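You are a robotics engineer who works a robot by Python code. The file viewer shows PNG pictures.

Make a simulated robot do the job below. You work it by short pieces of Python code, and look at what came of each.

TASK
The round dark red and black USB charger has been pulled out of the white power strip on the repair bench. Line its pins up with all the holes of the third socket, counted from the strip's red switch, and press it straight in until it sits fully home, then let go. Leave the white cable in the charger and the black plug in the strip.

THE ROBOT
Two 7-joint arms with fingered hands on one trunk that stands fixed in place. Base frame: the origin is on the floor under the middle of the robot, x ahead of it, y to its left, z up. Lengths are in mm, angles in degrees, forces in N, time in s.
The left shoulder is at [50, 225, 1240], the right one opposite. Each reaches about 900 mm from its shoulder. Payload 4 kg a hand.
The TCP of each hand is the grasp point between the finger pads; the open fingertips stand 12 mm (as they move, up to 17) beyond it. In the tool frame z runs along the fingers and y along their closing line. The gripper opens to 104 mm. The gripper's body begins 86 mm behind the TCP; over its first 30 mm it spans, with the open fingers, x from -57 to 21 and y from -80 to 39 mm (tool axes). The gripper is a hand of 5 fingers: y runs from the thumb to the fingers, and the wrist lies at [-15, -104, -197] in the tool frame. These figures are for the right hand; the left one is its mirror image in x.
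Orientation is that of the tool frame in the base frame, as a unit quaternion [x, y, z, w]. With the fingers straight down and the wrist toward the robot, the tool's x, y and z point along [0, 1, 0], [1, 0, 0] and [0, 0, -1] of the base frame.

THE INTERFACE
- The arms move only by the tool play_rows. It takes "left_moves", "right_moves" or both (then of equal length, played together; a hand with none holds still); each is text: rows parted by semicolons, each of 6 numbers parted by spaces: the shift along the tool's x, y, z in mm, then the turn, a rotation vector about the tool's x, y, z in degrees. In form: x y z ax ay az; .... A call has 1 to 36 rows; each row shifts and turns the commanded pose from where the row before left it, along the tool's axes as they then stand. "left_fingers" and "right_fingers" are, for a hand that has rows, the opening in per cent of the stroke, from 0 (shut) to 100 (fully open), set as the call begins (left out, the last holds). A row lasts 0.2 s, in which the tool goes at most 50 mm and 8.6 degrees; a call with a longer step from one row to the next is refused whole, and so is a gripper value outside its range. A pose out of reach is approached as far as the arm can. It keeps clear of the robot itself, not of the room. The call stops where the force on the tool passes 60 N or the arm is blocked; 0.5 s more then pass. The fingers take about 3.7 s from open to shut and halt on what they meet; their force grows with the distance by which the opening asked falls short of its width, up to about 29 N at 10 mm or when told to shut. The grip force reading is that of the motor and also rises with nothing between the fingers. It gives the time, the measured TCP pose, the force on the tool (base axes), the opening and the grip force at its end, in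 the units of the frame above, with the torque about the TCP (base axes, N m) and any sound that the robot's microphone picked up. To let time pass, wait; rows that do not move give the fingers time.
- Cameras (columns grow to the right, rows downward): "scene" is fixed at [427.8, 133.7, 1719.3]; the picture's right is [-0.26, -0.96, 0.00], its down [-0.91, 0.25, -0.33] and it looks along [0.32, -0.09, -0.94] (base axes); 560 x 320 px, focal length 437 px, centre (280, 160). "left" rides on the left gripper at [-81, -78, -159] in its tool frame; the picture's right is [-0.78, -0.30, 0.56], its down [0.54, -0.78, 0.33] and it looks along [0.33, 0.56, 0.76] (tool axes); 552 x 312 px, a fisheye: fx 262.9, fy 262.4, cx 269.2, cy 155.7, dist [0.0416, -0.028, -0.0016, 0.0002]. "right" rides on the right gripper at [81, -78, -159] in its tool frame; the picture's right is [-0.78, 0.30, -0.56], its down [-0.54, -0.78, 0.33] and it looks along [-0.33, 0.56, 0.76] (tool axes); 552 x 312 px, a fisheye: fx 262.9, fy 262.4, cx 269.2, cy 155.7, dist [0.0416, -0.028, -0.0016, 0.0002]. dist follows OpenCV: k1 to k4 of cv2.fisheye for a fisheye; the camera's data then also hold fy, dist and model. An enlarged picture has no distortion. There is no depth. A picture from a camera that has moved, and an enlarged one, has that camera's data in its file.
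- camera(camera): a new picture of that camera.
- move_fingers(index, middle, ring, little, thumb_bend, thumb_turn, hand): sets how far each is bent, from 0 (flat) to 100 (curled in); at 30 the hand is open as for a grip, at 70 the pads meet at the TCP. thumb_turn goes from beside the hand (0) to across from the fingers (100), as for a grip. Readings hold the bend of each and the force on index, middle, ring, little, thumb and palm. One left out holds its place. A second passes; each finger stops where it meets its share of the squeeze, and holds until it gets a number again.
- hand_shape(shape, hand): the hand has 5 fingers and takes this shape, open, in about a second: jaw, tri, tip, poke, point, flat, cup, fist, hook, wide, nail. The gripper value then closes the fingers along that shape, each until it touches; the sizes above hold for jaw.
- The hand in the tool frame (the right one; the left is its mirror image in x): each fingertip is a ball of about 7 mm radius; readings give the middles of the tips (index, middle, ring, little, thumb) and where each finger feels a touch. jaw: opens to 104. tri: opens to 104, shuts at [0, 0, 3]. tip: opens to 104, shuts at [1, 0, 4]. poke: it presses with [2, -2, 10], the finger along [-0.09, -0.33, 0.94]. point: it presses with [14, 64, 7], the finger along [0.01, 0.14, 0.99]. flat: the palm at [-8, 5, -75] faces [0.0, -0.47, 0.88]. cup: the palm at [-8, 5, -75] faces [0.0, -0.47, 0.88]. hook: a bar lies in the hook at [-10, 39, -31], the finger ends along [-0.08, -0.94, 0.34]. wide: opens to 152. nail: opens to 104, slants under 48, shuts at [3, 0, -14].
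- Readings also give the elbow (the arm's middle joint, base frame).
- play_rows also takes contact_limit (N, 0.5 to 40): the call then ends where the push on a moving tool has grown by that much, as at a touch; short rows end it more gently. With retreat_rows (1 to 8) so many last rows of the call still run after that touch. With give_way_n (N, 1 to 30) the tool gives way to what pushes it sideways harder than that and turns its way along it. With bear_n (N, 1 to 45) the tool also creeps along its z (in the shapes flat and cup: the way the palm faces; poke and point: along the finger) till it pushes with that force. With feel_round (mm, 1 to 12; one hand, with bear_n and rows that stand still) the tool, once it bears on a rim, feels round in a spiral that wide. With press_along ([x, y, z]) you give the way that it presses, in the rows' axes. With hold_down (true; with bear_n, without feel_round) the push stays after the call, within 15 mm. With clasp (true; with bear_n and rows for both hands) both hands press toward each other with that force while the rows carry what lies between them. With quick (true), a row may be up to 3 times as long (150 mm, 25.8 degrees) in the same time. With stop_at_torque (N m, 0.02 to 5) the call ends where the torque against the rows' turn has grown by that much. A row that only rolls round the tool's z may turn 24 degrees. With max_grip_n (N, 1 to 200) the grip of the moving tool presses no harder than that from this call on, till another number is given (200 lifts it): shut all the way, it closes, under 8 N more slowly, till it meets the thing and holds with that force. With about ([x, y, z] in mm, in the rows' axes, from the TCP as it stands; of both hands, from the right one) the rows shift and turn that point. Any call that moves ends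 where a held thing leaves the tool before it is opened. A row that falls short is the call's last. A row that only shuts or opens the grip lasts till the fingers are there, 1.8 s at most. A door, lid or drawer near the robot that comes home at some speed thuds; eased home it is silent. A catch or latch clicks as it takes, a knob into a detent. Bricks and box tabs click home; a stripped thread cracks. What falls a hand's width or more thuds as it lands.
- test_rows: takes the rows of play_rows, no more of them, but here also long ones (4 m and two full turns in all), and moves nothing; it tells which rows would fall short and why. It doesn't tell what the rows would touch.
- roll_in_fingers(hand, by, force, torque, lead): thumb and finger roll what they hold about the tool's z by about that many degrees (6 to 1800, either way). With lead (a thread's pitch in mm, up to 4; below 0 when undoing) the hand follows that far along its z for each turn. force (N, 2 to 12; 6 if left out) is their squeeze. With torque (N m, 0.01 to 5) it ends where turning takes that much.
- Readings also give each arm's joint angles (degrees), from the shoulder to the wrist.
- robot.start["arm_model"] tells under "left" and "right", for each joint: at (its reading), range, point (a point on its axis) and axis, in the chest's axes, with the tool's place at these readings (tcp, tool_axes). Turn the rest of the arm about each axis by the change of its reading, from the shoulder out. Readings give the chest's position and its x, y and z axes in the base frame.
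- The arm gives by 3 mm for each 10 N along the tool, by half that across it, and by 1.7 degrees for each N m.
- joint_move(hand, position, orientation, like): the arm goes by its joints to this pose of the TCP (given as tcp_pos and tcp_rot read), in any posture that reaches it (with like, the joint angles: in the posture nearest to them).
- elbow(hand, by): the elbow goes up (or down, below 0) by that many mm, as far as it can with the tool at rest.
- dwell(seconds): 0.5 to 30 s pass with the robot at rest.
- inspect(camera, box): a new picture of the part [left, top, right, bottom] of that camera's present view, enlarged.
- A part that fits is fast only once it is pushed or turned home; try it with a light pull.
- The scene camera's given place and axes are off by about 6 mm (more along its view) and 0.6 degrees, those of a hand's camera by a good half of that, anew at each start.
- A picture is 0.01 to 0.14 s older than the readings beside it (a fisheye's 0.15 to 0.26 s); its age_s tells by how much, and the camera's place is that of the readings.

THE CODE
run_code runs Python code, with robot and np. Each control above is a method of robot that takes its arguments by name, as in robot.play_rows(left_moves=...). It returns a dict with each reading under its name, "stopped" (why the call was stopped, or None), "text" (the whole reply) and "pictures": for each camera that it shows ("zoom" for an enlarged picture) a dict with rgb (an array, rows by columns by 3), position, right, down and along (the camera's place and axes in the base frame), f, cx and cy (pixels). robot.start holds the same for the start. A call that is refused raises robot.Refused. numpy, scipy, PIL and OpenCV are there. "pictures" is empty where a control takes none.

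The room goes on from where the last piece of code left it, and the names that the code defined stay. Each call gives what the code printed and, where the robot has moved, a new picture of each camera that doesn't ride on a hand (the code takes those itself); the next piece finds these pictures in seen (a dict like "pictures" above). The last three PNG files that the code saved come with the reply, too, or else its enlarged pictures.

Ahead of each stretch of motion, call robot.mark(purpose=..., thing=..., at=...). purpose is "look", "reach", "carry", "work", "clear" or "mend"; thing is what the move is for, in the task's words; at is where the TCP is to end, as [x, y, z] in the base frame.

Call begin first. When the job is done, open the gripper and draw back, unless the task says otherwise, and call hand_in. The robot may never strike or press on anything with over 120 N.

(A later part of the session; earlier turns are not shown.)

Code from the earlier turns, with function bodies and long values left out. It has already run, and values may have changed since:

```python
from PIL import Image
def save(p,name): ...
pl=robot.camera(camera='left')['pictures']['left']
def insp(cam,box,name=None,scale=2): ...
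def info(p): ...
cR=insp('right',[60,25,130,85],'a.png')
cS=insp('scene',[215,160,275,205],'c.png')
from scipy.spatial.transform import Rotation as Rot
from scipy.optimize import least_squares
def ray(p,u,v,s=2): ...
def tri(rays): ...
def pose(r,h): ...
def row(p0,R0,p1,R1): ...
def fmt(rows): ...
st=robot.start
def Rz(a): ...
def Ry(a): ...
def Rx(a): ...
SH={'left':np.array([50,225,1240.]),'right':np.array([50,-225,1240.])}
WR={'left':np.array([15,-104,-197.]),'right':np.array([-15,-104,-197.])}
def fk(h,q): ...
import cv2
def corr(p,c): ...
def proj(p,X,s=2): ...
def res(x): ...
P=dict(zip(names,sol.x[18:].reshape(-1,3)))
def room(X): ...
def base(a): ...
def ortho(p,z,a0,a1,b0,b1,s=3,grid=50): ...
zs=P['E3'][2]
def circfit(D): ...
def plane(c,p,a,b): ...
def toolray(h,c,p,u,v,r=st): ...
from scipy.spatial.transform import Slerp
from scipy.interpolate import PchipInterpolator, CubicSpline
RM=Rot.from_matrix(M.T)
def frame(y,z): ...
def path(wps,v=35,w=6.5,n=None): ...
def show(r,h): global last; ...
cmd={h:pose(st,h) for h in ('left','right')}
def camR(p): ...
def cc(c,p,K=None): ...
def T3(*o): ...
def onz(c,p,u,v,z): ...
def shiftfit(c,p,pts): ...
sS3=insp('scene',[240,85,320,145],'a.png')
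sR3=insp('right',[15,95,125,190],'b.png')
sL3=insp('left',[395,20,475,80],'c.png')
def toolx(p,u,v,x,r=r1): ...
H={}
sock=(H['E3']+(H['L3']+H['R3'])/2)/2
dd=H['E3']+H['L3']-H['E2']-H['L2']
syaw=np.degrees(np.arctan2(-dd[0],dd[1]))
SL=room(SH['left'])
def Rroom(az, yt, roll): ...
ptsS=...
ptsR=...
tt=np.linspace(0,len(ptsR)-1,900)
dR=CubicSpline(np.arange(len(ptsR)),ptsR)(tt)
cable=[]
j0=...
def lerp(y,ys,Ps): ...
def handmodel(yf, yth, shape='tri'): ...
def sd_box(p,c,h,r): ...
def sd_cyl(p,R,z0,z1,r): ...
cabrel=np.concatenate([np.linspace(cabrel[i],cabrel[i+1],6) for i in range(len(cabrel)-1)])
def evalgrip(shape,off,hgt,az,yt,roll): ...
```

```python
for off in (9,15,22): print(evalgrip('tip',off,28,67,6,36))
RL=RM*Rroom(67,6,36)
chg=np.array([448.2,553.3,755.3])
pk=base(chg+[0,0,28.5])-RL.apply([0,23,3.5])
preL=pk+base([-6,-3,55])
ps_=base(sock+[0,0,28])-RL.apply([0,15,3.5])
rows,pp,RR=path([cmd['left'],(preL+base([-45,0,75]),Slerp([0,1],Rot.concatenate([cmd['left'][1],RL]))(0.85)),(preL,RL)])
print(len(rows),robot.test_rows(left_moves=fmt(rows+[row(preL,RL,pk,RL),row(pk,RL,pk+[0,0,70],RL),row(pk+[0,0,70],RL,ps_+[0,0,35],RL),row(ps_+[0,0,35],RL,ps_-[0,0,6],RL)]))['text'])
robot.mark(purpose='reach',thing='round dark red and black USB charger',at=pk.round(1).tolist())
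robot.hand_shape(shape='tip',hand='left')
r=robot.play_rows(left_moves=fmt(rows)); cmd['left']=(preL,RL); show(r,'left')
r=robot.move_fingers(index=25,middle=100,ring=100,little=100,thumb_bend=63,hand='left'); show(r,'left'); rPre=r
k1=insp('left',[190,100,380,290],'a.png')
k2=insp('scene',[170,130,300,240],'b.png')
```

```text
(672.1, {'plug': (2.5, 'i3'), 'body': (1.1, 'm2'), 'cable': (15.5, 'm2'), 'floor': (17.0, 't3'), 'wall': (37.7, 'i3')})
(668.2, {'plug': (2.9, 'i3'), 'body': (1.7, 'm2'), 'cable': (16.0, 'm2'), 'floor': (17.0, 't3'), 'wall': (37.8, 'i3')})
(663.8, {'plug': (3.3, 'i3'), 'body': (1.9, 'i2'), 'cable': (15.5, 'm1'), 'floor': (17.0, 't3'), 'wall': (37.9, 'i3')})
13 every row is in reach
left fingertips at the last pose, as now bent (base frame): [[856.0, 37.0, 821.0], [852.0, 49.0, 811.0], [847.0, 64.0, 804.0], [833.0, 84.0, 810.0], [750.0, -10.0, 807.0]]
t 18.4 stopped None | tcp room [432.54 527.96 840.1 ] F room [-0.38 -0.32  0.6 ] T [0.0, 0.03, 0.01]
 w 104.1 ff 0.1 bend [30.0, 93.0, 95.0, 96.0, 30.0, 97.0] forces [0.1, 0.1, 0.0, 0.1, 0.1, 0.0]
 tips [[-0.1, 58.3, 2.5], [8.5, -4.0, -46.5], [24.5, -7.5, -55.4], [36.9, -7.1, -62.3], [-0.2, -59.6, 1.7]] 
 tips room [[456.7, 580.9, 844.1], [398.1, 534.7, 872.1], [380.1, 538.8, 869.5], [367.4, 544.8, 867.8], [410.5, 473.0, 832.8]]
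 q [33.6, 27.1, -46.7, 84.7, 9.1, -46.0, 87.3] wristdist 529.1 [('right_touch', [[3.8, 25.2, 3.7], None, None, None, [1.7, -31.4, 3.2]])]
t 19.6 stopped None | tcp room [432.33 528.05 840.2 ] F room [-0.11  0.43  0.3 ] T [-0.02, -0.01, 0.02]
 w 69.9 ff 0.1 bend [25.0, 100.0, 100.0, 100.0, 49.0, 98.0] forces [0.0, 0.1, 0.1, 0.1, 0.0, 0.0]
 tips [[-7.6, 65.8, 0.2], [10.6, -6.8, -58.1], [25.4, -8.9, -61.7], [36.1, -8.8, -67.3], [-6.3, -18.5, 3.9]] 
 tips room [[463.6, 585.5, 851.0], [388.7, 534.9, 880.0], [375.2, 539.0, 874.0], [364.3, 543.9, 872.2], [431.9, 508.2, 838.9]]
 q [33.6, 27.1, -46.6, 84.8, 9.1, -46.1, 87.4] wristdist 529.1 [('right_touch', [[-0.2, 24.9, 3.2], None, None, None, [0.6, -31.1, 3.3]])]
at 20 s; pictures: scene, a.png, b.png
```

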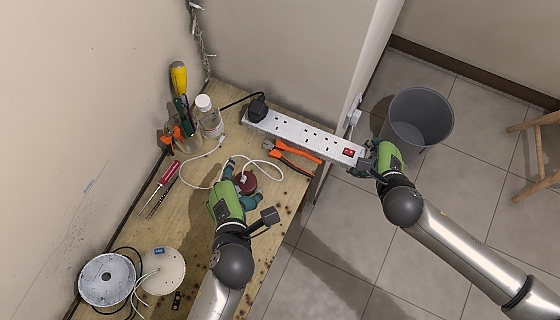

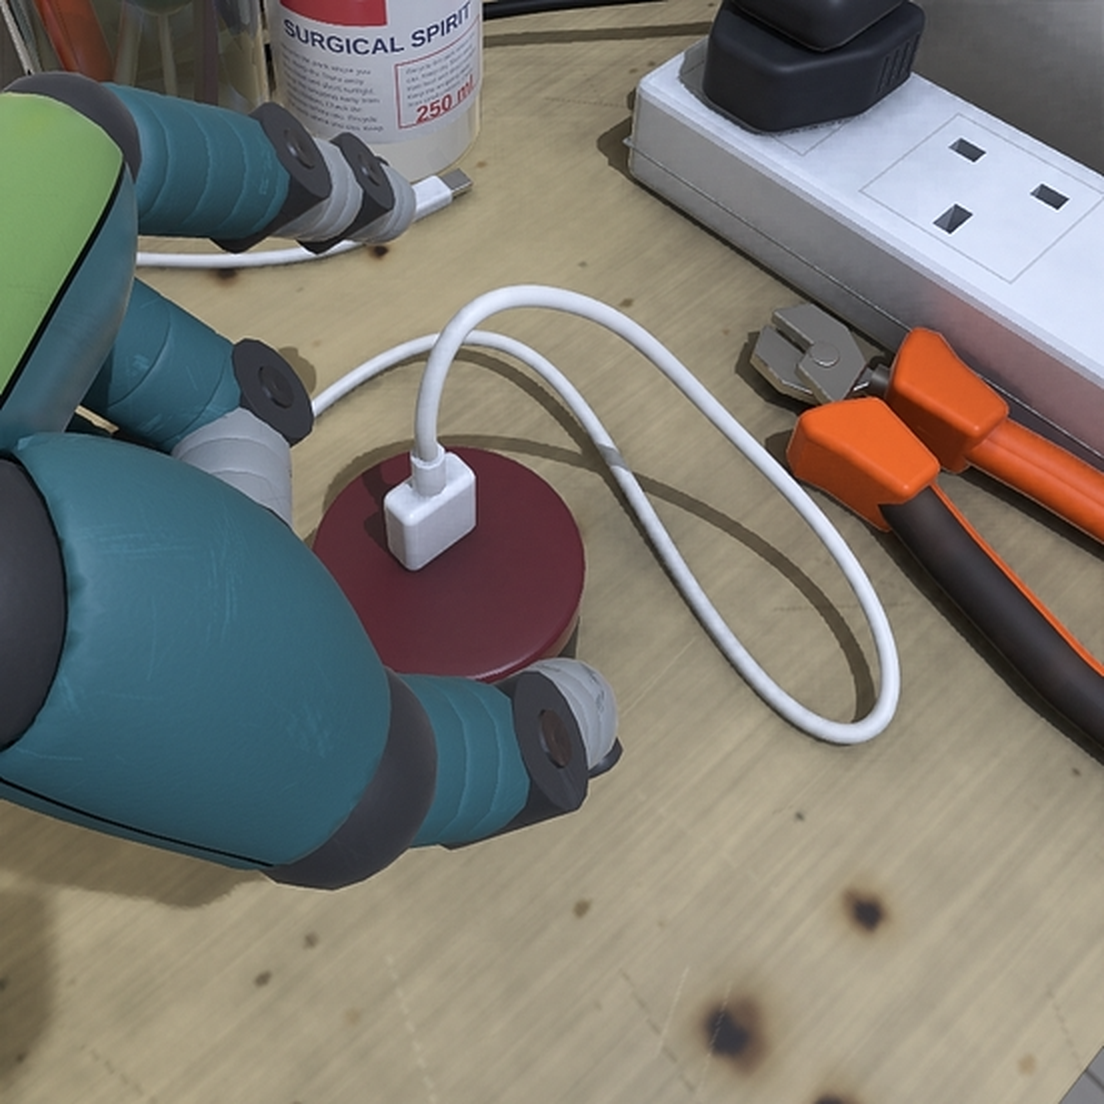

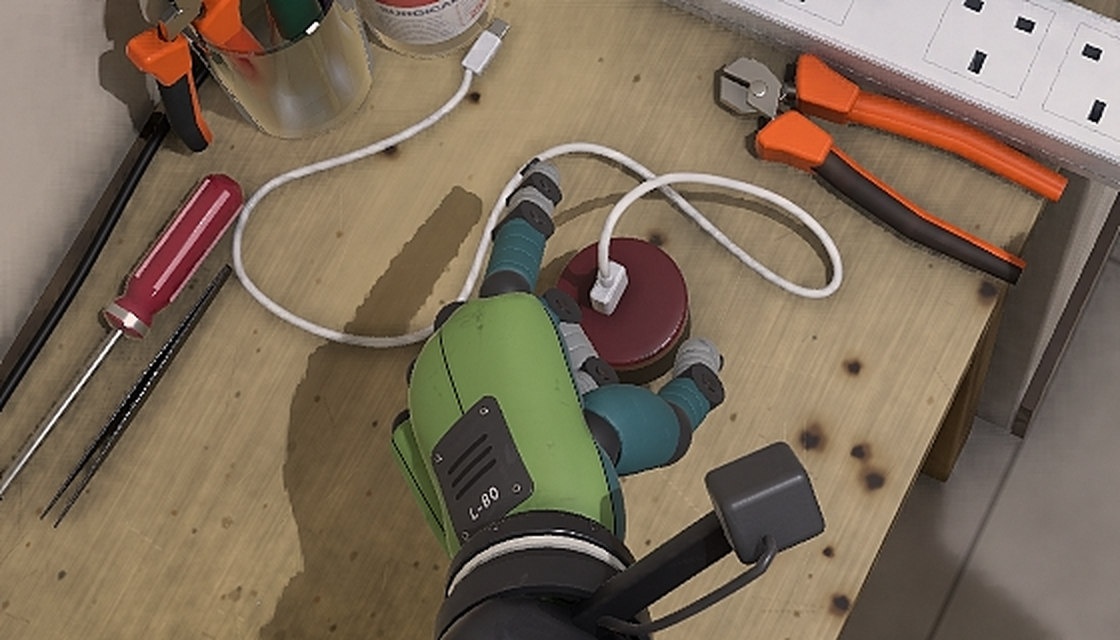

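```python
def posefit(c,p,pts,ctr):
    # rigid map (room coords) from the map frame into this camera's reported frame
    f=lambda x: np.ravel([proj(cc(c,p),base(Rot.from_rotvec(x[3:],degrees=True).apply(np.array(X)-ctr)+ctr+x[:3]))-uv for X,uv in pts])
    s=least_squares(f,np.zeros(6)); return s.x,s.fun.round(1)
pts=[(room(P['boot']),(428,455)),(room(P['tC']),(582,907)),(room(P['tD']),(799,816)),(room(P['tA']),(378,250)),(H['E3'],(953,218)),(H['L3'],(966,150)),(H['R3'],(1048,196))]
print(shiftfit('L',k1,pts)); print(posefit('L',k1,pts,chg+[0,0,28]))
pm,Rm=pose(rPre,'left'); print('meas-cmd',room(pm-preL),room((Rm*RL.inv()).as_rotvec(degrees=True)))
tips=pm+Rm.apply(np.array(rPre['left_fingertips'])); print(proj(cc('L',k1),tips[[0,4]]),proj(cc('S',k2),tips[[0,4]]))
print(Rm.inv().apply(k1['position']-pm),Rm.inv().apply(k1['along']))
p_,R_=pose(st,'left'); print(R_.inv().apply(pl['position']-p_),R_.inv().apply(pl['along']))
```

```text
(array([-0.47,  0.24, -0.42]), np.float64(2.8390854439610678))
(array([-0.61,  0.13,  0.38,  0.3 ,  0.32, -0.05]), array([ 1. , -0.2, -0.7,  0.1, -0.3,  0.5,  0.3,  0.6, -1.4, -0.4,  0.6, -0.4,  0.4, -0.3]))
meas-cmd [ 1.08 -1.73  0.99] [-0.34  0.01 -0.06]
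[[389.65 197.5 ]
 [565.99 665.65]] [[549.24 181.69]
 [703.96 357.29]]
[ -81.77  -77.03 -157.45] [0.33 0.56 0.76]
[ -81.34  -77.24 -159.54] [0.33 0.56 0.76]
at 20 s; pictures: none, as the robot has not moved
```

```python
cmd['left']=(preL+base([2.2,-1.6,0.7]),RL)
gL=np.array([-6.3,23,3.5])
pk=base(chg+[0,0,28.5])-RL.apply(gL)
robot.mark(purpose='reach',thing='round dark red and black USB charger',at=pk.round(1).tolist())
rows,_,_=path([cmd['left'],(pk+[0,0,25],RL),(pk,RL)],v=6,n=11)
r=robot.play_rows(left_moves=fmt(rows),contact_limit=3); show(r,'left')
if not r['stopped']: cmd['left']=(pk,RL)
k3=insp('left',[190,100,380,290],'a.png')
k4=insp('scene',[190,145,290,220],'b.png')
```

```text
t 22.7 stopped None | tcp room [431.56 536.2  781.  ] F room [-0.42 -0.89 -0.4 ] T [0.01, -0.02, 0.0]
 w 69.3 ff 0.0 bend [25.0, 100.0, 100.0, 100.0, 47.0, 100.0] forces [0.1, 0.1, 0.1, 0.0, 0.0, 0.0]
 tips [[-7.6, 65.8, 0.2], [10.6, -6.8, -58.1], [25.4, -8.9, -61.7], [36.1, -8.8, -67.3], [-5.8, -17.9, 3.1]] 
 tips room [[462.8, 593.6, 791.8], [387.9, 543.0, 820.8], [374.4, 547.1, 814.8], [363.5, 552.1, 813.0], [430.5, 517.2, 780.1]]
 q [31.0, 23.8, -46.1, 75.1, 5.2, -37.0, 87.5] wristdist 564.0 [('right_touch', [[-1.5, 25.3, 2.9], None, None, None, [0.2, -30.7, 2.8]])]
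at 23 s; pictures: scene, a.png, b.png
```

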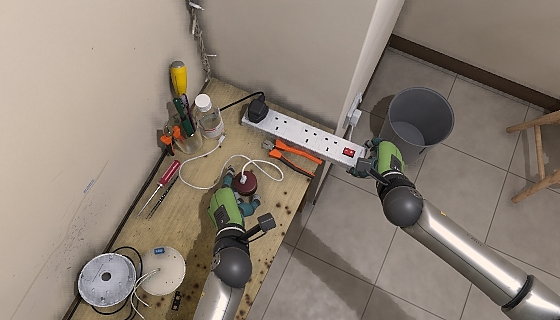

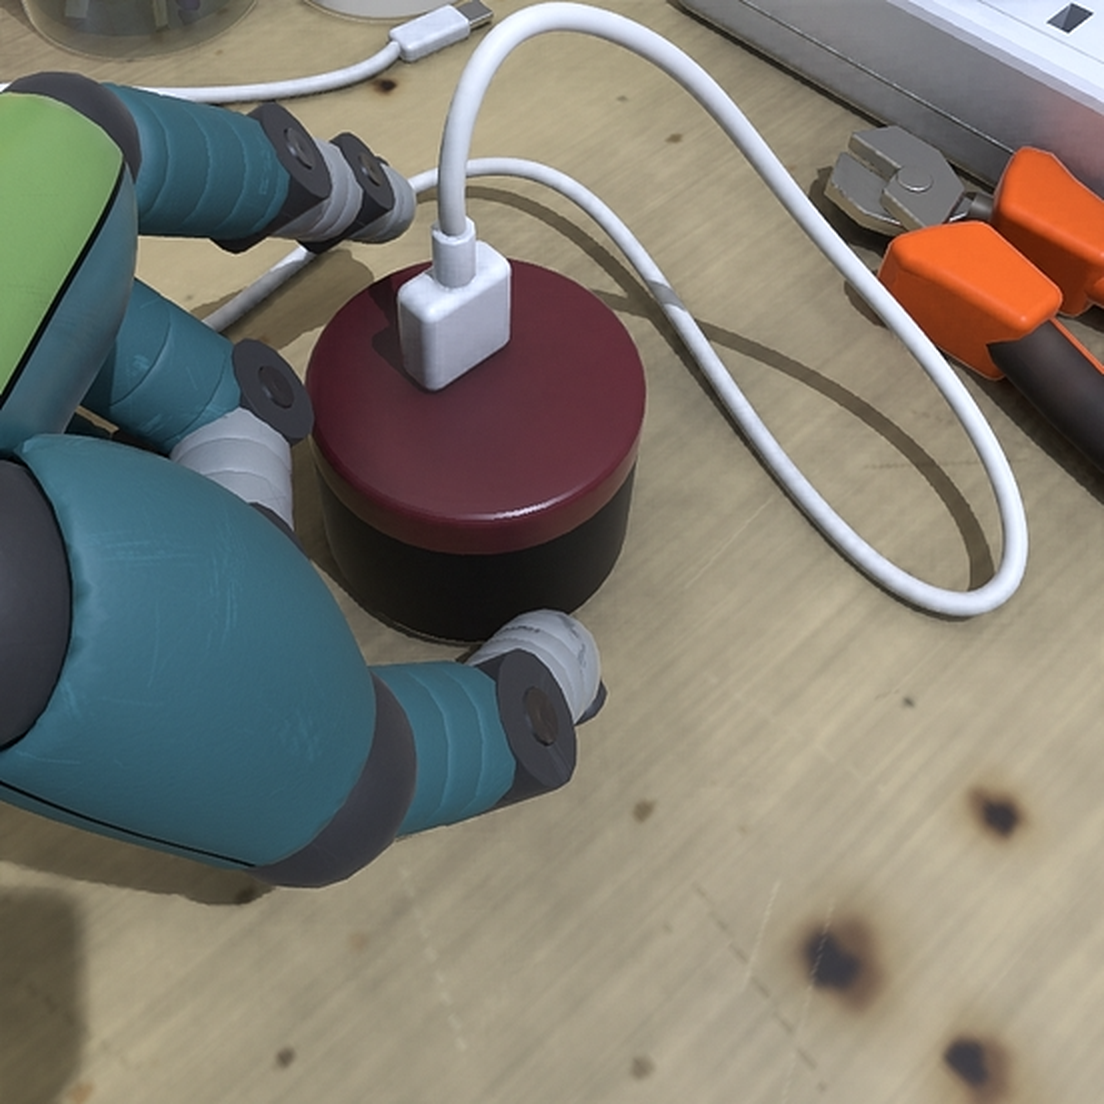

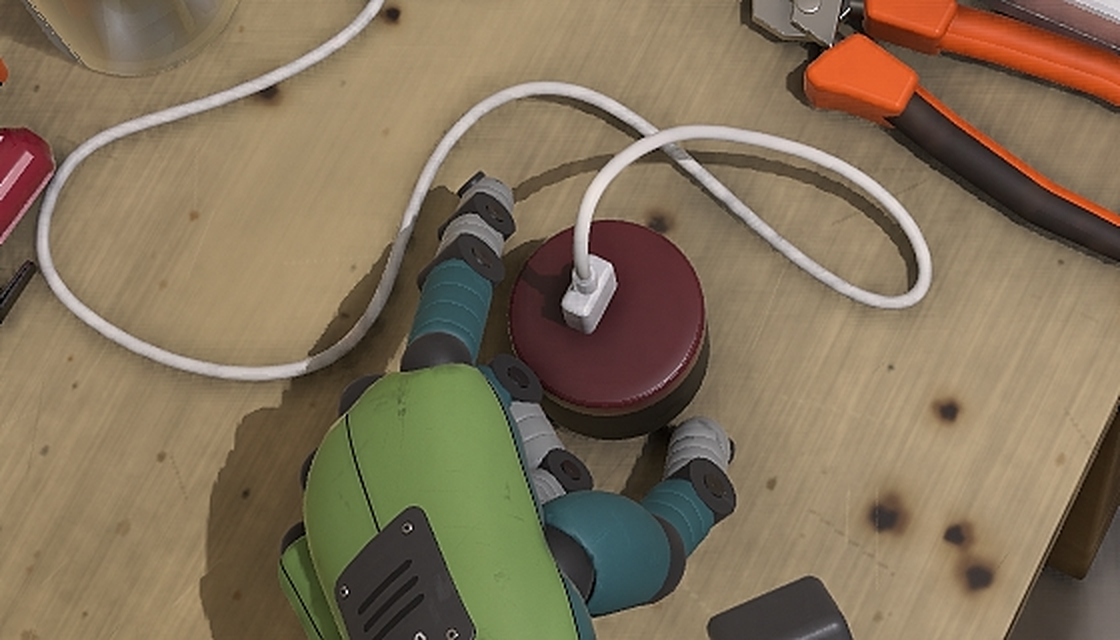

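```python
r=robot.move_fingers(index=46,thumb_bend=78,hand='left'); show(r,'left')
k5=insp('left',[190,100,380,290],'a.png')
k6=insp('scene',[190,145,290,220],'b.png')
```

```text
t 24.0 stopped None | tcp room [433.1  535.15 783.4 ] F room [ 0.71 -1.76  3.7 ] T [-0.03, -0.07, -0.01]
 w 46.5 ff 14.8 bend [27.0, 100.0, 100.0, 100.0, 82.0, 100.0] forces [15.8, 0.0, 0.1, 0.1, 14.3, 0.0]
 tips [[-8.6, 64.9, 0.4], [10.6, -6.8, -58.1], [25.4, -8.9, -61.7], [36.1, -8.8, -67.3], [4.8, 3.8, -1.6]] 
 tips room [[464.8, 591.3, 794.6], [389.5, 541.9, 823.2], [375.9, 546.0, 817.2], [365.1, 550.9, 815.5], [430.2, 540.7, 782.3]]
 q [31.1, 23.9, -46.1, 75.3, 5.2, -37.1, 87.6] wristdist 563.1 [('left_touch', [[-9.0, 56.0, -14.0], None, None, None, [2.1, 9.0, -0.7]]), ('right_touch', [[-1.9, 25.2, 2.9], None, None, None, [0.5, -31.1, 3.5]])]
at 24 s; pictures: scene, a.png, b.png
```

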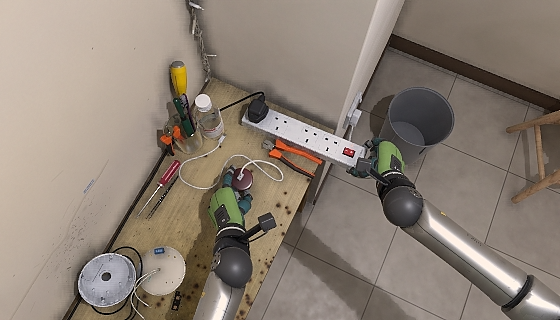

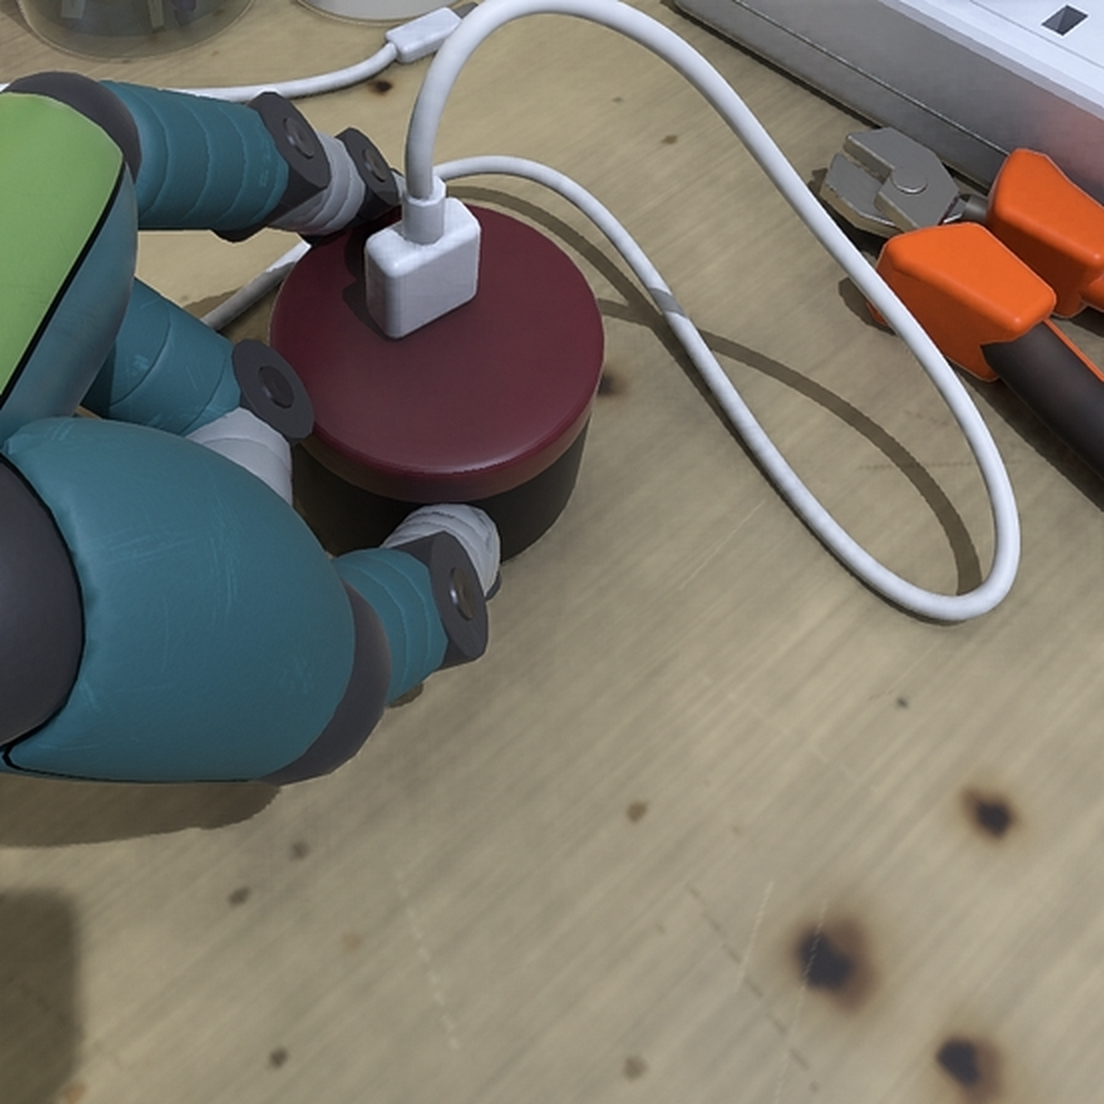

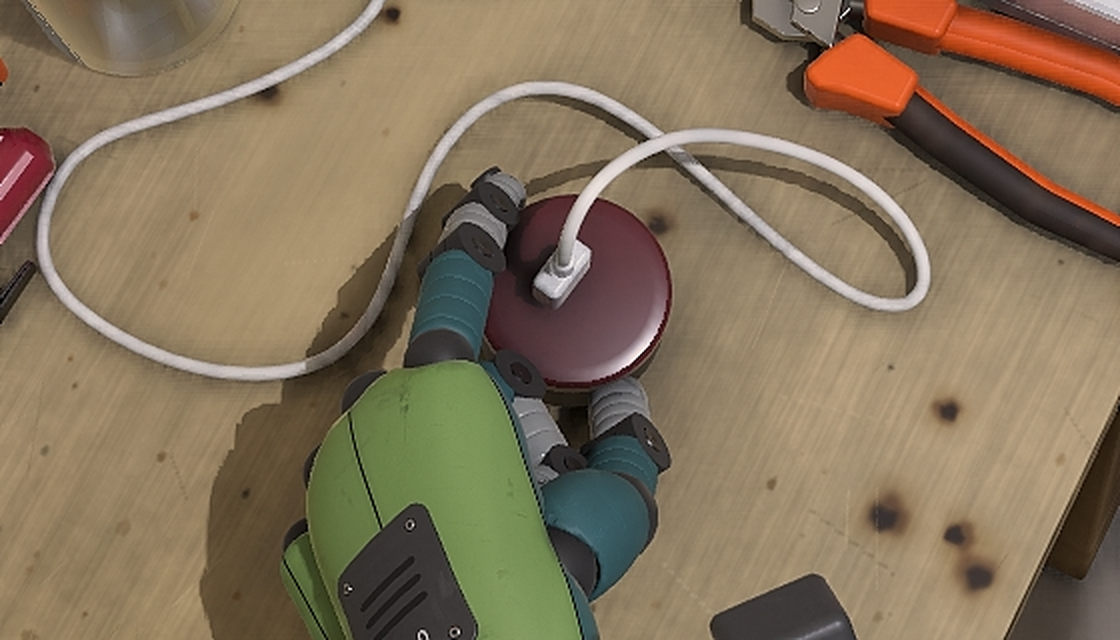

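```python
# charger model, origin at the bottom centre, x along the USB plug's long side
CIRC={'top':(36.8,25.22),'seam':(30.05,25.67),'bot':(2.86,24.97)}
yaw0=-2.4
def loc0(X): return Rz(-yaw0).apply(np.array(X)-chg)
FEAT={'boot':loc0(room(P['boot'])),'pb1':loc0([440.57,554.06,794.8]),'pb2':loc0([455.41,553.45,794.8])}
def rray(p,u,v):
    o,d=ray(p,u,v); return room(o),room(d)
def fitcharger(views,x0):
    def f(x):
        R=Rot.from_rotvec(x[3:6],degrees=True); r=[]
        for i,(p,D,wt) in enumerate(views):
            for k,pts in D.items():
                for u,v in (pts if k in CIRC else [pts]):
                    o,d=rray(p,u,v); o=R.inv().apply(o-x[:3]); d=R.inv().apply(d)
                    if k in CIRC:
                        q=o+d*(CIRC[k][0]-o[2])/d[2]; r.append(wt*(np.linalg.norm(q[:2])-CIRC[k][1]))
                    else: r+=list(wt*np.cross(FEAT[k]-o,d))
        return np.array(r)
    s=least_squares(f,x0); return s.x,round(float(s.fun.std()),2)
V3={'top':[(306,385),(325,322),(370,285),(520,259),(580,283),(625,325),(646,380)],'seam':[(325,478),(370,524),(420,546),(480,553),(540,542),(590,513),(625,474)],'bot':[(330,560),(370,610),(420,636),(600,585),(622,545)],'boot':(453,230),'pb1':(435,390),'pb2':(509,340)}
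print(fitcharger([(cc('L',k3),V3,1)],np.r_[chg,0,0,0]))
V5={'top':[(270,325),(283,275),(315,240),(480,206),(540,231),(585,277),(604,335)],'seam':[(320,461),(370,492),(420,503),(490,497),(540,473),(580,428)],'bot':[(310,535),(520,552),(560,515),(578,480)],'boot':(422,188),'pb1':(398,339),'pb2':(476,296)}
S6={'top':[(530,205),(570,195),(610,203),(645,228),(667,265),(672,295)],'boot':(565,262)}
print(fitcharger([(cc('L',k5),V5,1)],np.r_[chg,0,0,0]))
print(fitcharger([(cc('L',k5),V5,1),(cc('S',k6),S6,.5)],np.r_[chg,0,0,0]))
```

```text
(array([445.85, 552.35, 756.85,  -0.04,   1.12,   1.81]), 0.27)
(array([447.84, 565.02, 763.97,   6.12,  -0.36,  -3.13]), 0.35)
(array([448.1 , 565.31, 763.58,   6.15,  -0.41,  -3.41]), 0.34)
at 24 s; pictures: none, as the robot has not moved
```

```python
rr=robot.camera(camera='right'); print(rr['text'][:900])
Image.fromarray(rr['pictures']['right']['rgb']).resize((1104,624),Image.LANCZOS).save('a.png')
m1=insp('right',[0,230,90,312],'b.png')
k7=insp('left',[230,130,330,230],'c.png')
```

```text
taken
at 24 s; pictures: a.png, b.png, c.png
```

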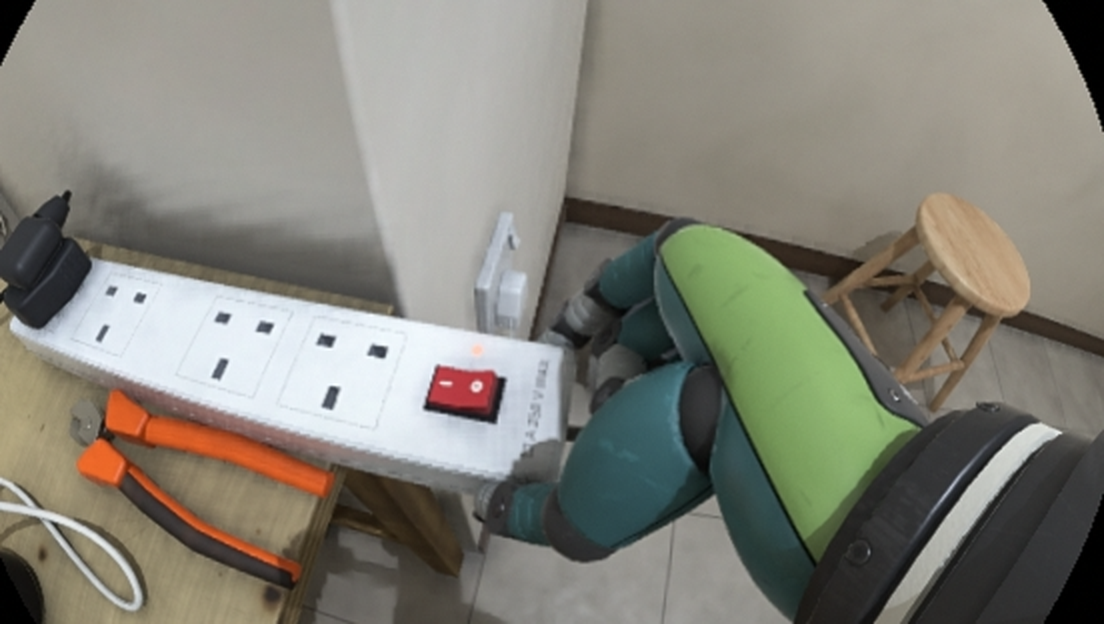

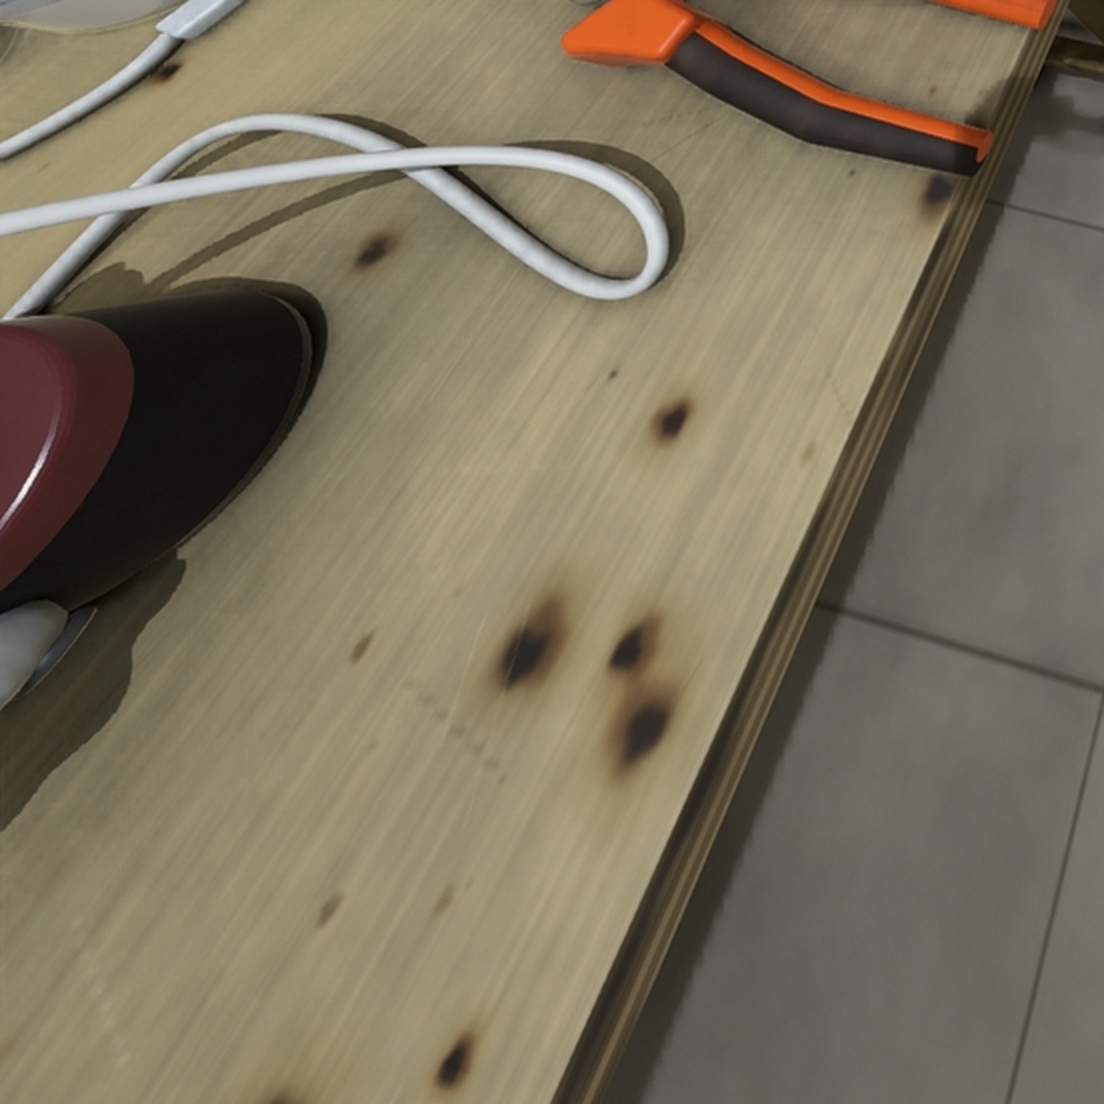

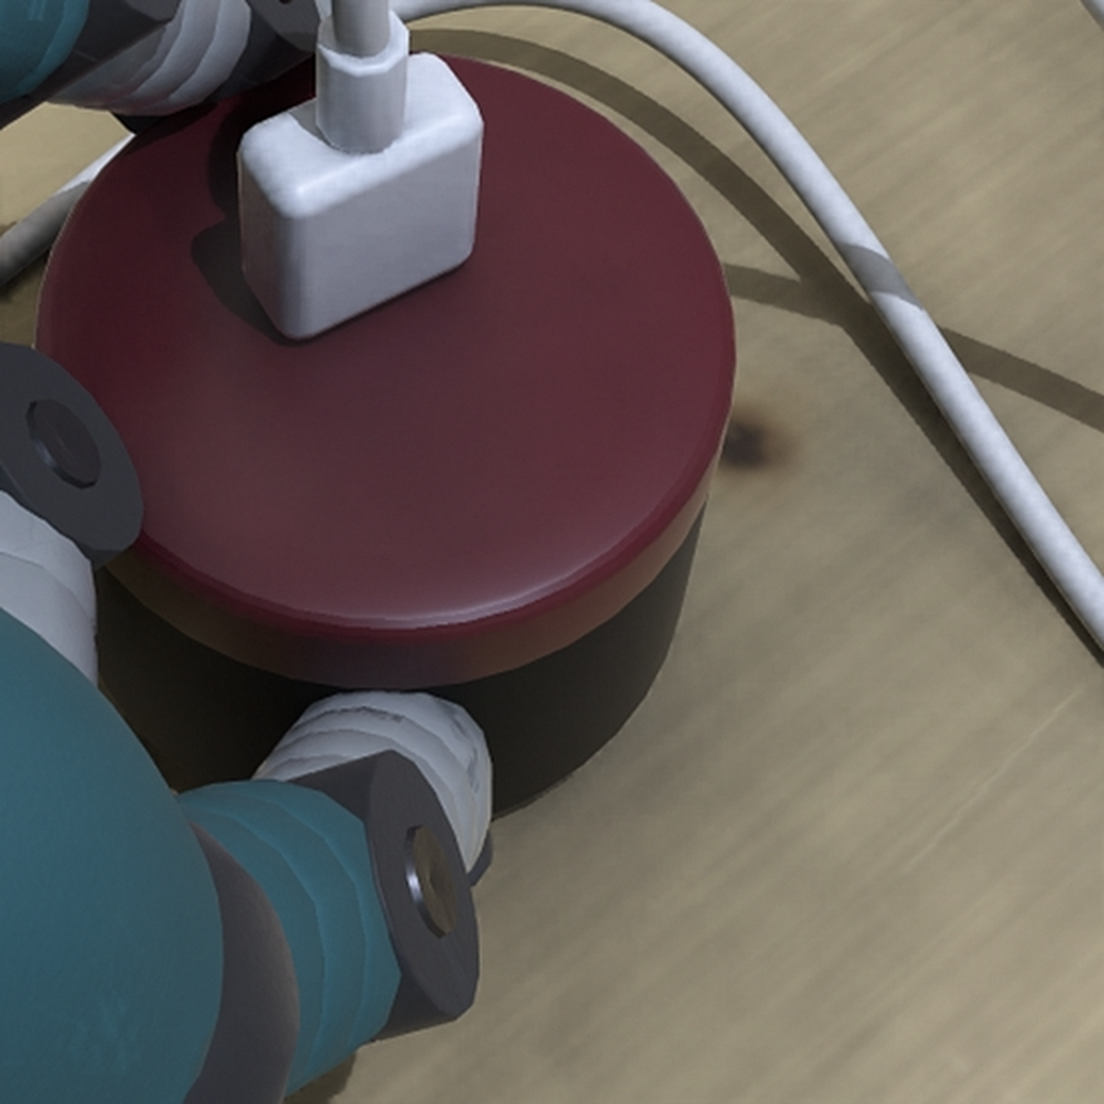

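```python
robot.mark(purpose='carry',thing='round dark red and black USB charger',at=(base(sock+[0,0,28])-RL.apply([-4,32,0])).round(1).tolist())
p1=pk+[0,0,24]
rows,_,_=path([cmd['left'],(p1,RL)],n=6)
r=robot.play_rows(left_moves=fmt(rows),contact_limit=9); show(r,'left')
if not r['stopped']: cmd['left']=(p1,RL)
if not r['stopped'] and r['left_finger forces'][0]>8:
    p2=pk+base([45,-5,62])
    rows,_,_=path([cmd['left'],(pk+base([12,-1,46]),RL),(p2,RL)],n=7)
    r=robot.play_rows(left_moves=fmt(rows)); show(r,'left')
    if not r['stopped']: cmd['left']=(p2,RL)
k5=insp('left',[190,100,380,290],'a.png')
m1=insp('right',[0,120,70,312],'b.png')
k6=insp('scene',[200,115,320,205],'c.png')
```

```text
t 26.0 stopped None | tcp room [431.29 535.58 804.8 ] F room [ 0.33  0.54 -1.3 ] T [0.02, 0.03, 0.03]
 w 45.6 ff 3.0 bend [37.0, 100.0, 100.0, 100.0, 67.0, 99.0] forces [3.0, 0.0, 0.1, 0.0, 3.1, 0.0]
 tips [[-7.2, 49.0, 5.2], [8.4, -6.9, -57.5], [25.0, -9.1, -63.4], [36.9, -8.9, -66.7], [-5.6, -10.4, 3.3]] 
 tips room [[458.4, 577.0, 809.7], [389.6, 541.2, 845.4], [373.4, 546.2, 840.2], [362.9, 551.3, 835.9], [433.2, 523.5, 804.4]]
 q [32.3, 25.5, -46.7, 79.0, 7.1, -40.5, 87.6] wristdist 550.2 [('left_touch', [[-8.0, 44.7, 2.5], None, None, None, [-5.7, -5.1, 3.4]]), ('right_touch', [[-2.3, 24.5, 2.8], None, None, None, [-1.5, -31.2, 2.4]])]
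at 26 s; pictures: scene, a.png, b.png, c.png
```

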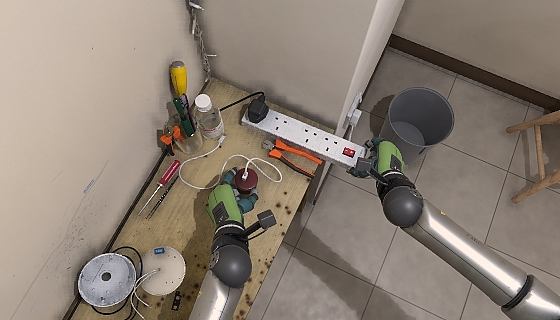

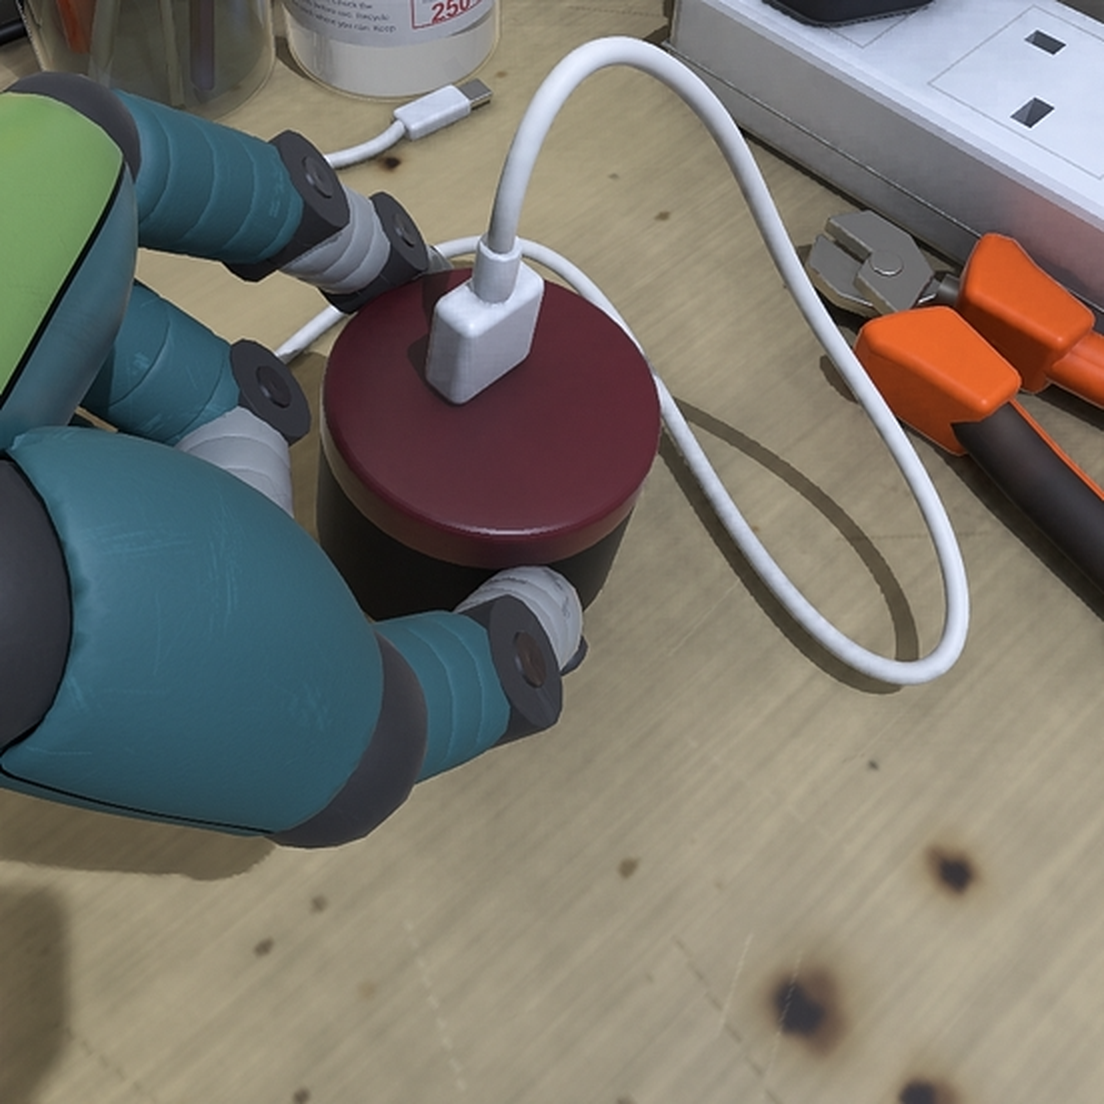

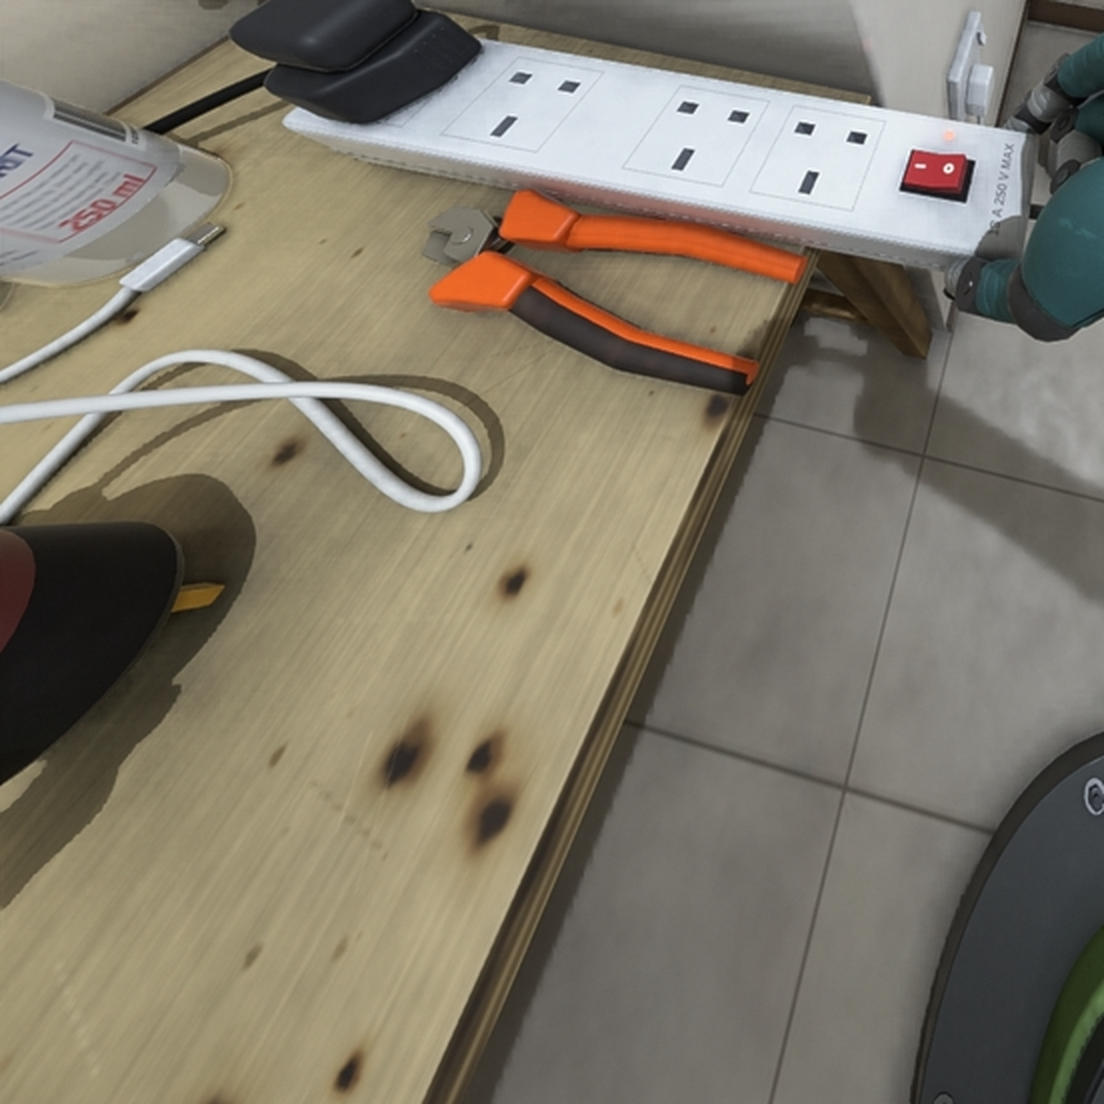

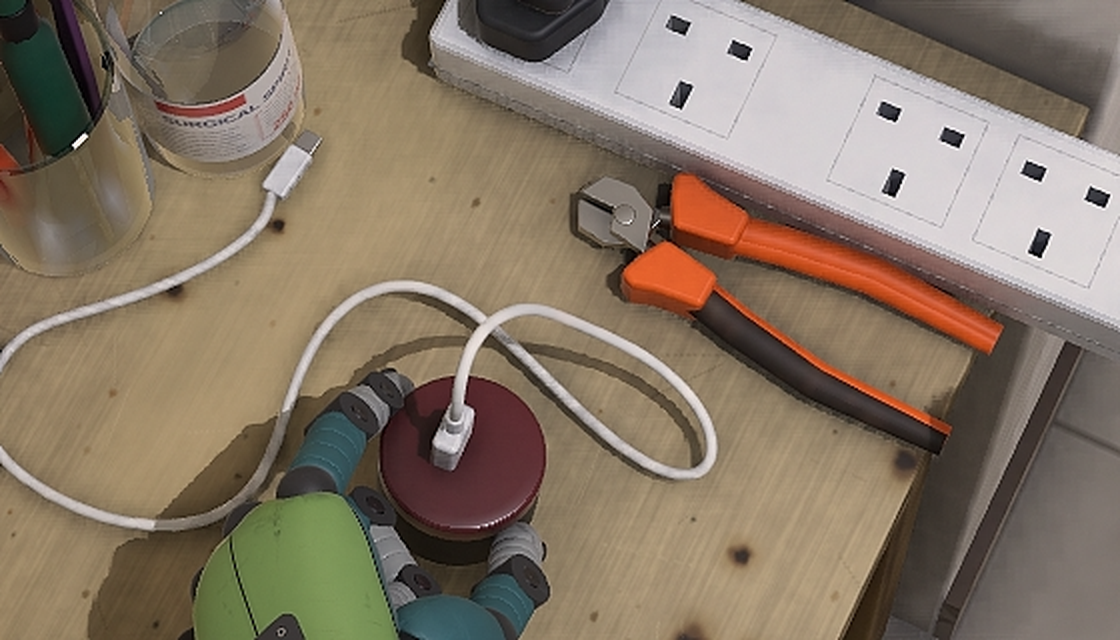

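```python
m2=insp('right',[0,258,36,305],'a.png')
V={'top':[(322,405),(333,345),(362,310),(450,269),(550,281),(600,310),(642,355),(661,410)],'seam':[(330,472),(365,520),(420,553),(480,566),(560,562),(610,535),(636,505)],'bot':[(322,555),(345,595),(590,600),(608,570)],'boot':(500,247),'pb1':(460,404),'pb2':(531,350)}
S={'top':[(380,450),(392,410),(430,383),(480,378),(515,393),(538,422),(546,455)],'boot':(458,415)}
x,e=fitcharger([(cc('L',k5),V,1),(cc('S',k6),S,.5)],np.r_[chg+[0,0,20],0,0,0]); print(x,e)
# put the right camera into the map frame
def camfit(p,pts):
    f=lambda c: np.r_[np.ravel([proj(corr(q,c),base(X))-uv for q,X,uv in pts]),c[:3]/5,c[3:]/.6]
    s=least_squares(f,np.zeros(6)); return s.x,s.fun.round(1)
m3=insp('right',[0,120,70,312])
print(info(m1)[0]['position'],info(m2)[0]['position'],info(sR3)[0]['position'])
cRc,e=camfit(m1,[(m1,H['E3'],(505,126)),(m1,H['L3'],(521,78)),(m1,H['R3'],(569,86)),(m1,H['E2'],(683,159)),(m1,H['L2'],(688,107)),(m1,room(P['tC']),(277,755)),(m1,room(P['tD']),(469,547)),(m1,room(P['tA']),(126,316))]); print(cRc,e)
def drawpins(p,x,psi,name,im=None,col=(255,0,0),s=2):
    if im is None: im=cv2.resize(p['rgb'],None,fx=s,fy=s,interpolation=cv2.INTER_CUBIC)
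    R=Rot.from_rotvec(x[3:6],degrees=True)
    def pl(P_,closed=True,c=col):
        uv=proj(p,base(R.apply(P_)+x[:3]),s)-.5; cv2.polylines(im,[np.round(uv*16).astype(np.int32)],closed,c,1,cv2.LINE_AA,4)
    th=np.linspace(0,2*np.pi,80)
    for k,(z,r_) in CIRC.items(): pl(np.c_[r_*np.cos(th),r_*np.sin(th),z+0*th],c=(0,255,0))
    for c,hw,L in (((-11.1,0),(4,2),22.7),((11.1,11.1),(2,3.2),17.7),((11.1,-11.1),(2,3.2),17.7)):
        q=np.array([[c[0]+i*hw[0],c[1]+j*hw[1],-L] for i,j in ((1,1),(1,-1),(-1,-1),(-1,1))])
        pl(Rz(psi).apply(q))
        for k in q: pl(Rz(psi).apply([k,k*[1,1,0]]),False)
    if name: Image.fromarray(im).save(name)
    return im
im=drawpins(corr(m2,cRc),x,90,None); drawpins(corr(m2,cRc),x,0,'b.png',im,(0,150,255));
```

```text
[444.73 553.04 779.92   5.39   5.94   4.81] 0.31
[630.3 -85.  962.1] [630.3 -85.  962.1] [631.  -85.3 960.8]
[-0.86 -1.13 -2.91 -0.51 -0.33 -0.01] [-0.6 -0.3  0.1 -0.2 -0.   0.3  0.3 -0.3 -0.2  0.7 -0.1  0.   0.5  0.1  0.1 -0.2 -0.2 -0.2 -0.6 -0.8 -0.6 -0. ]
at 26 s; pictures: a.png, b.png
```

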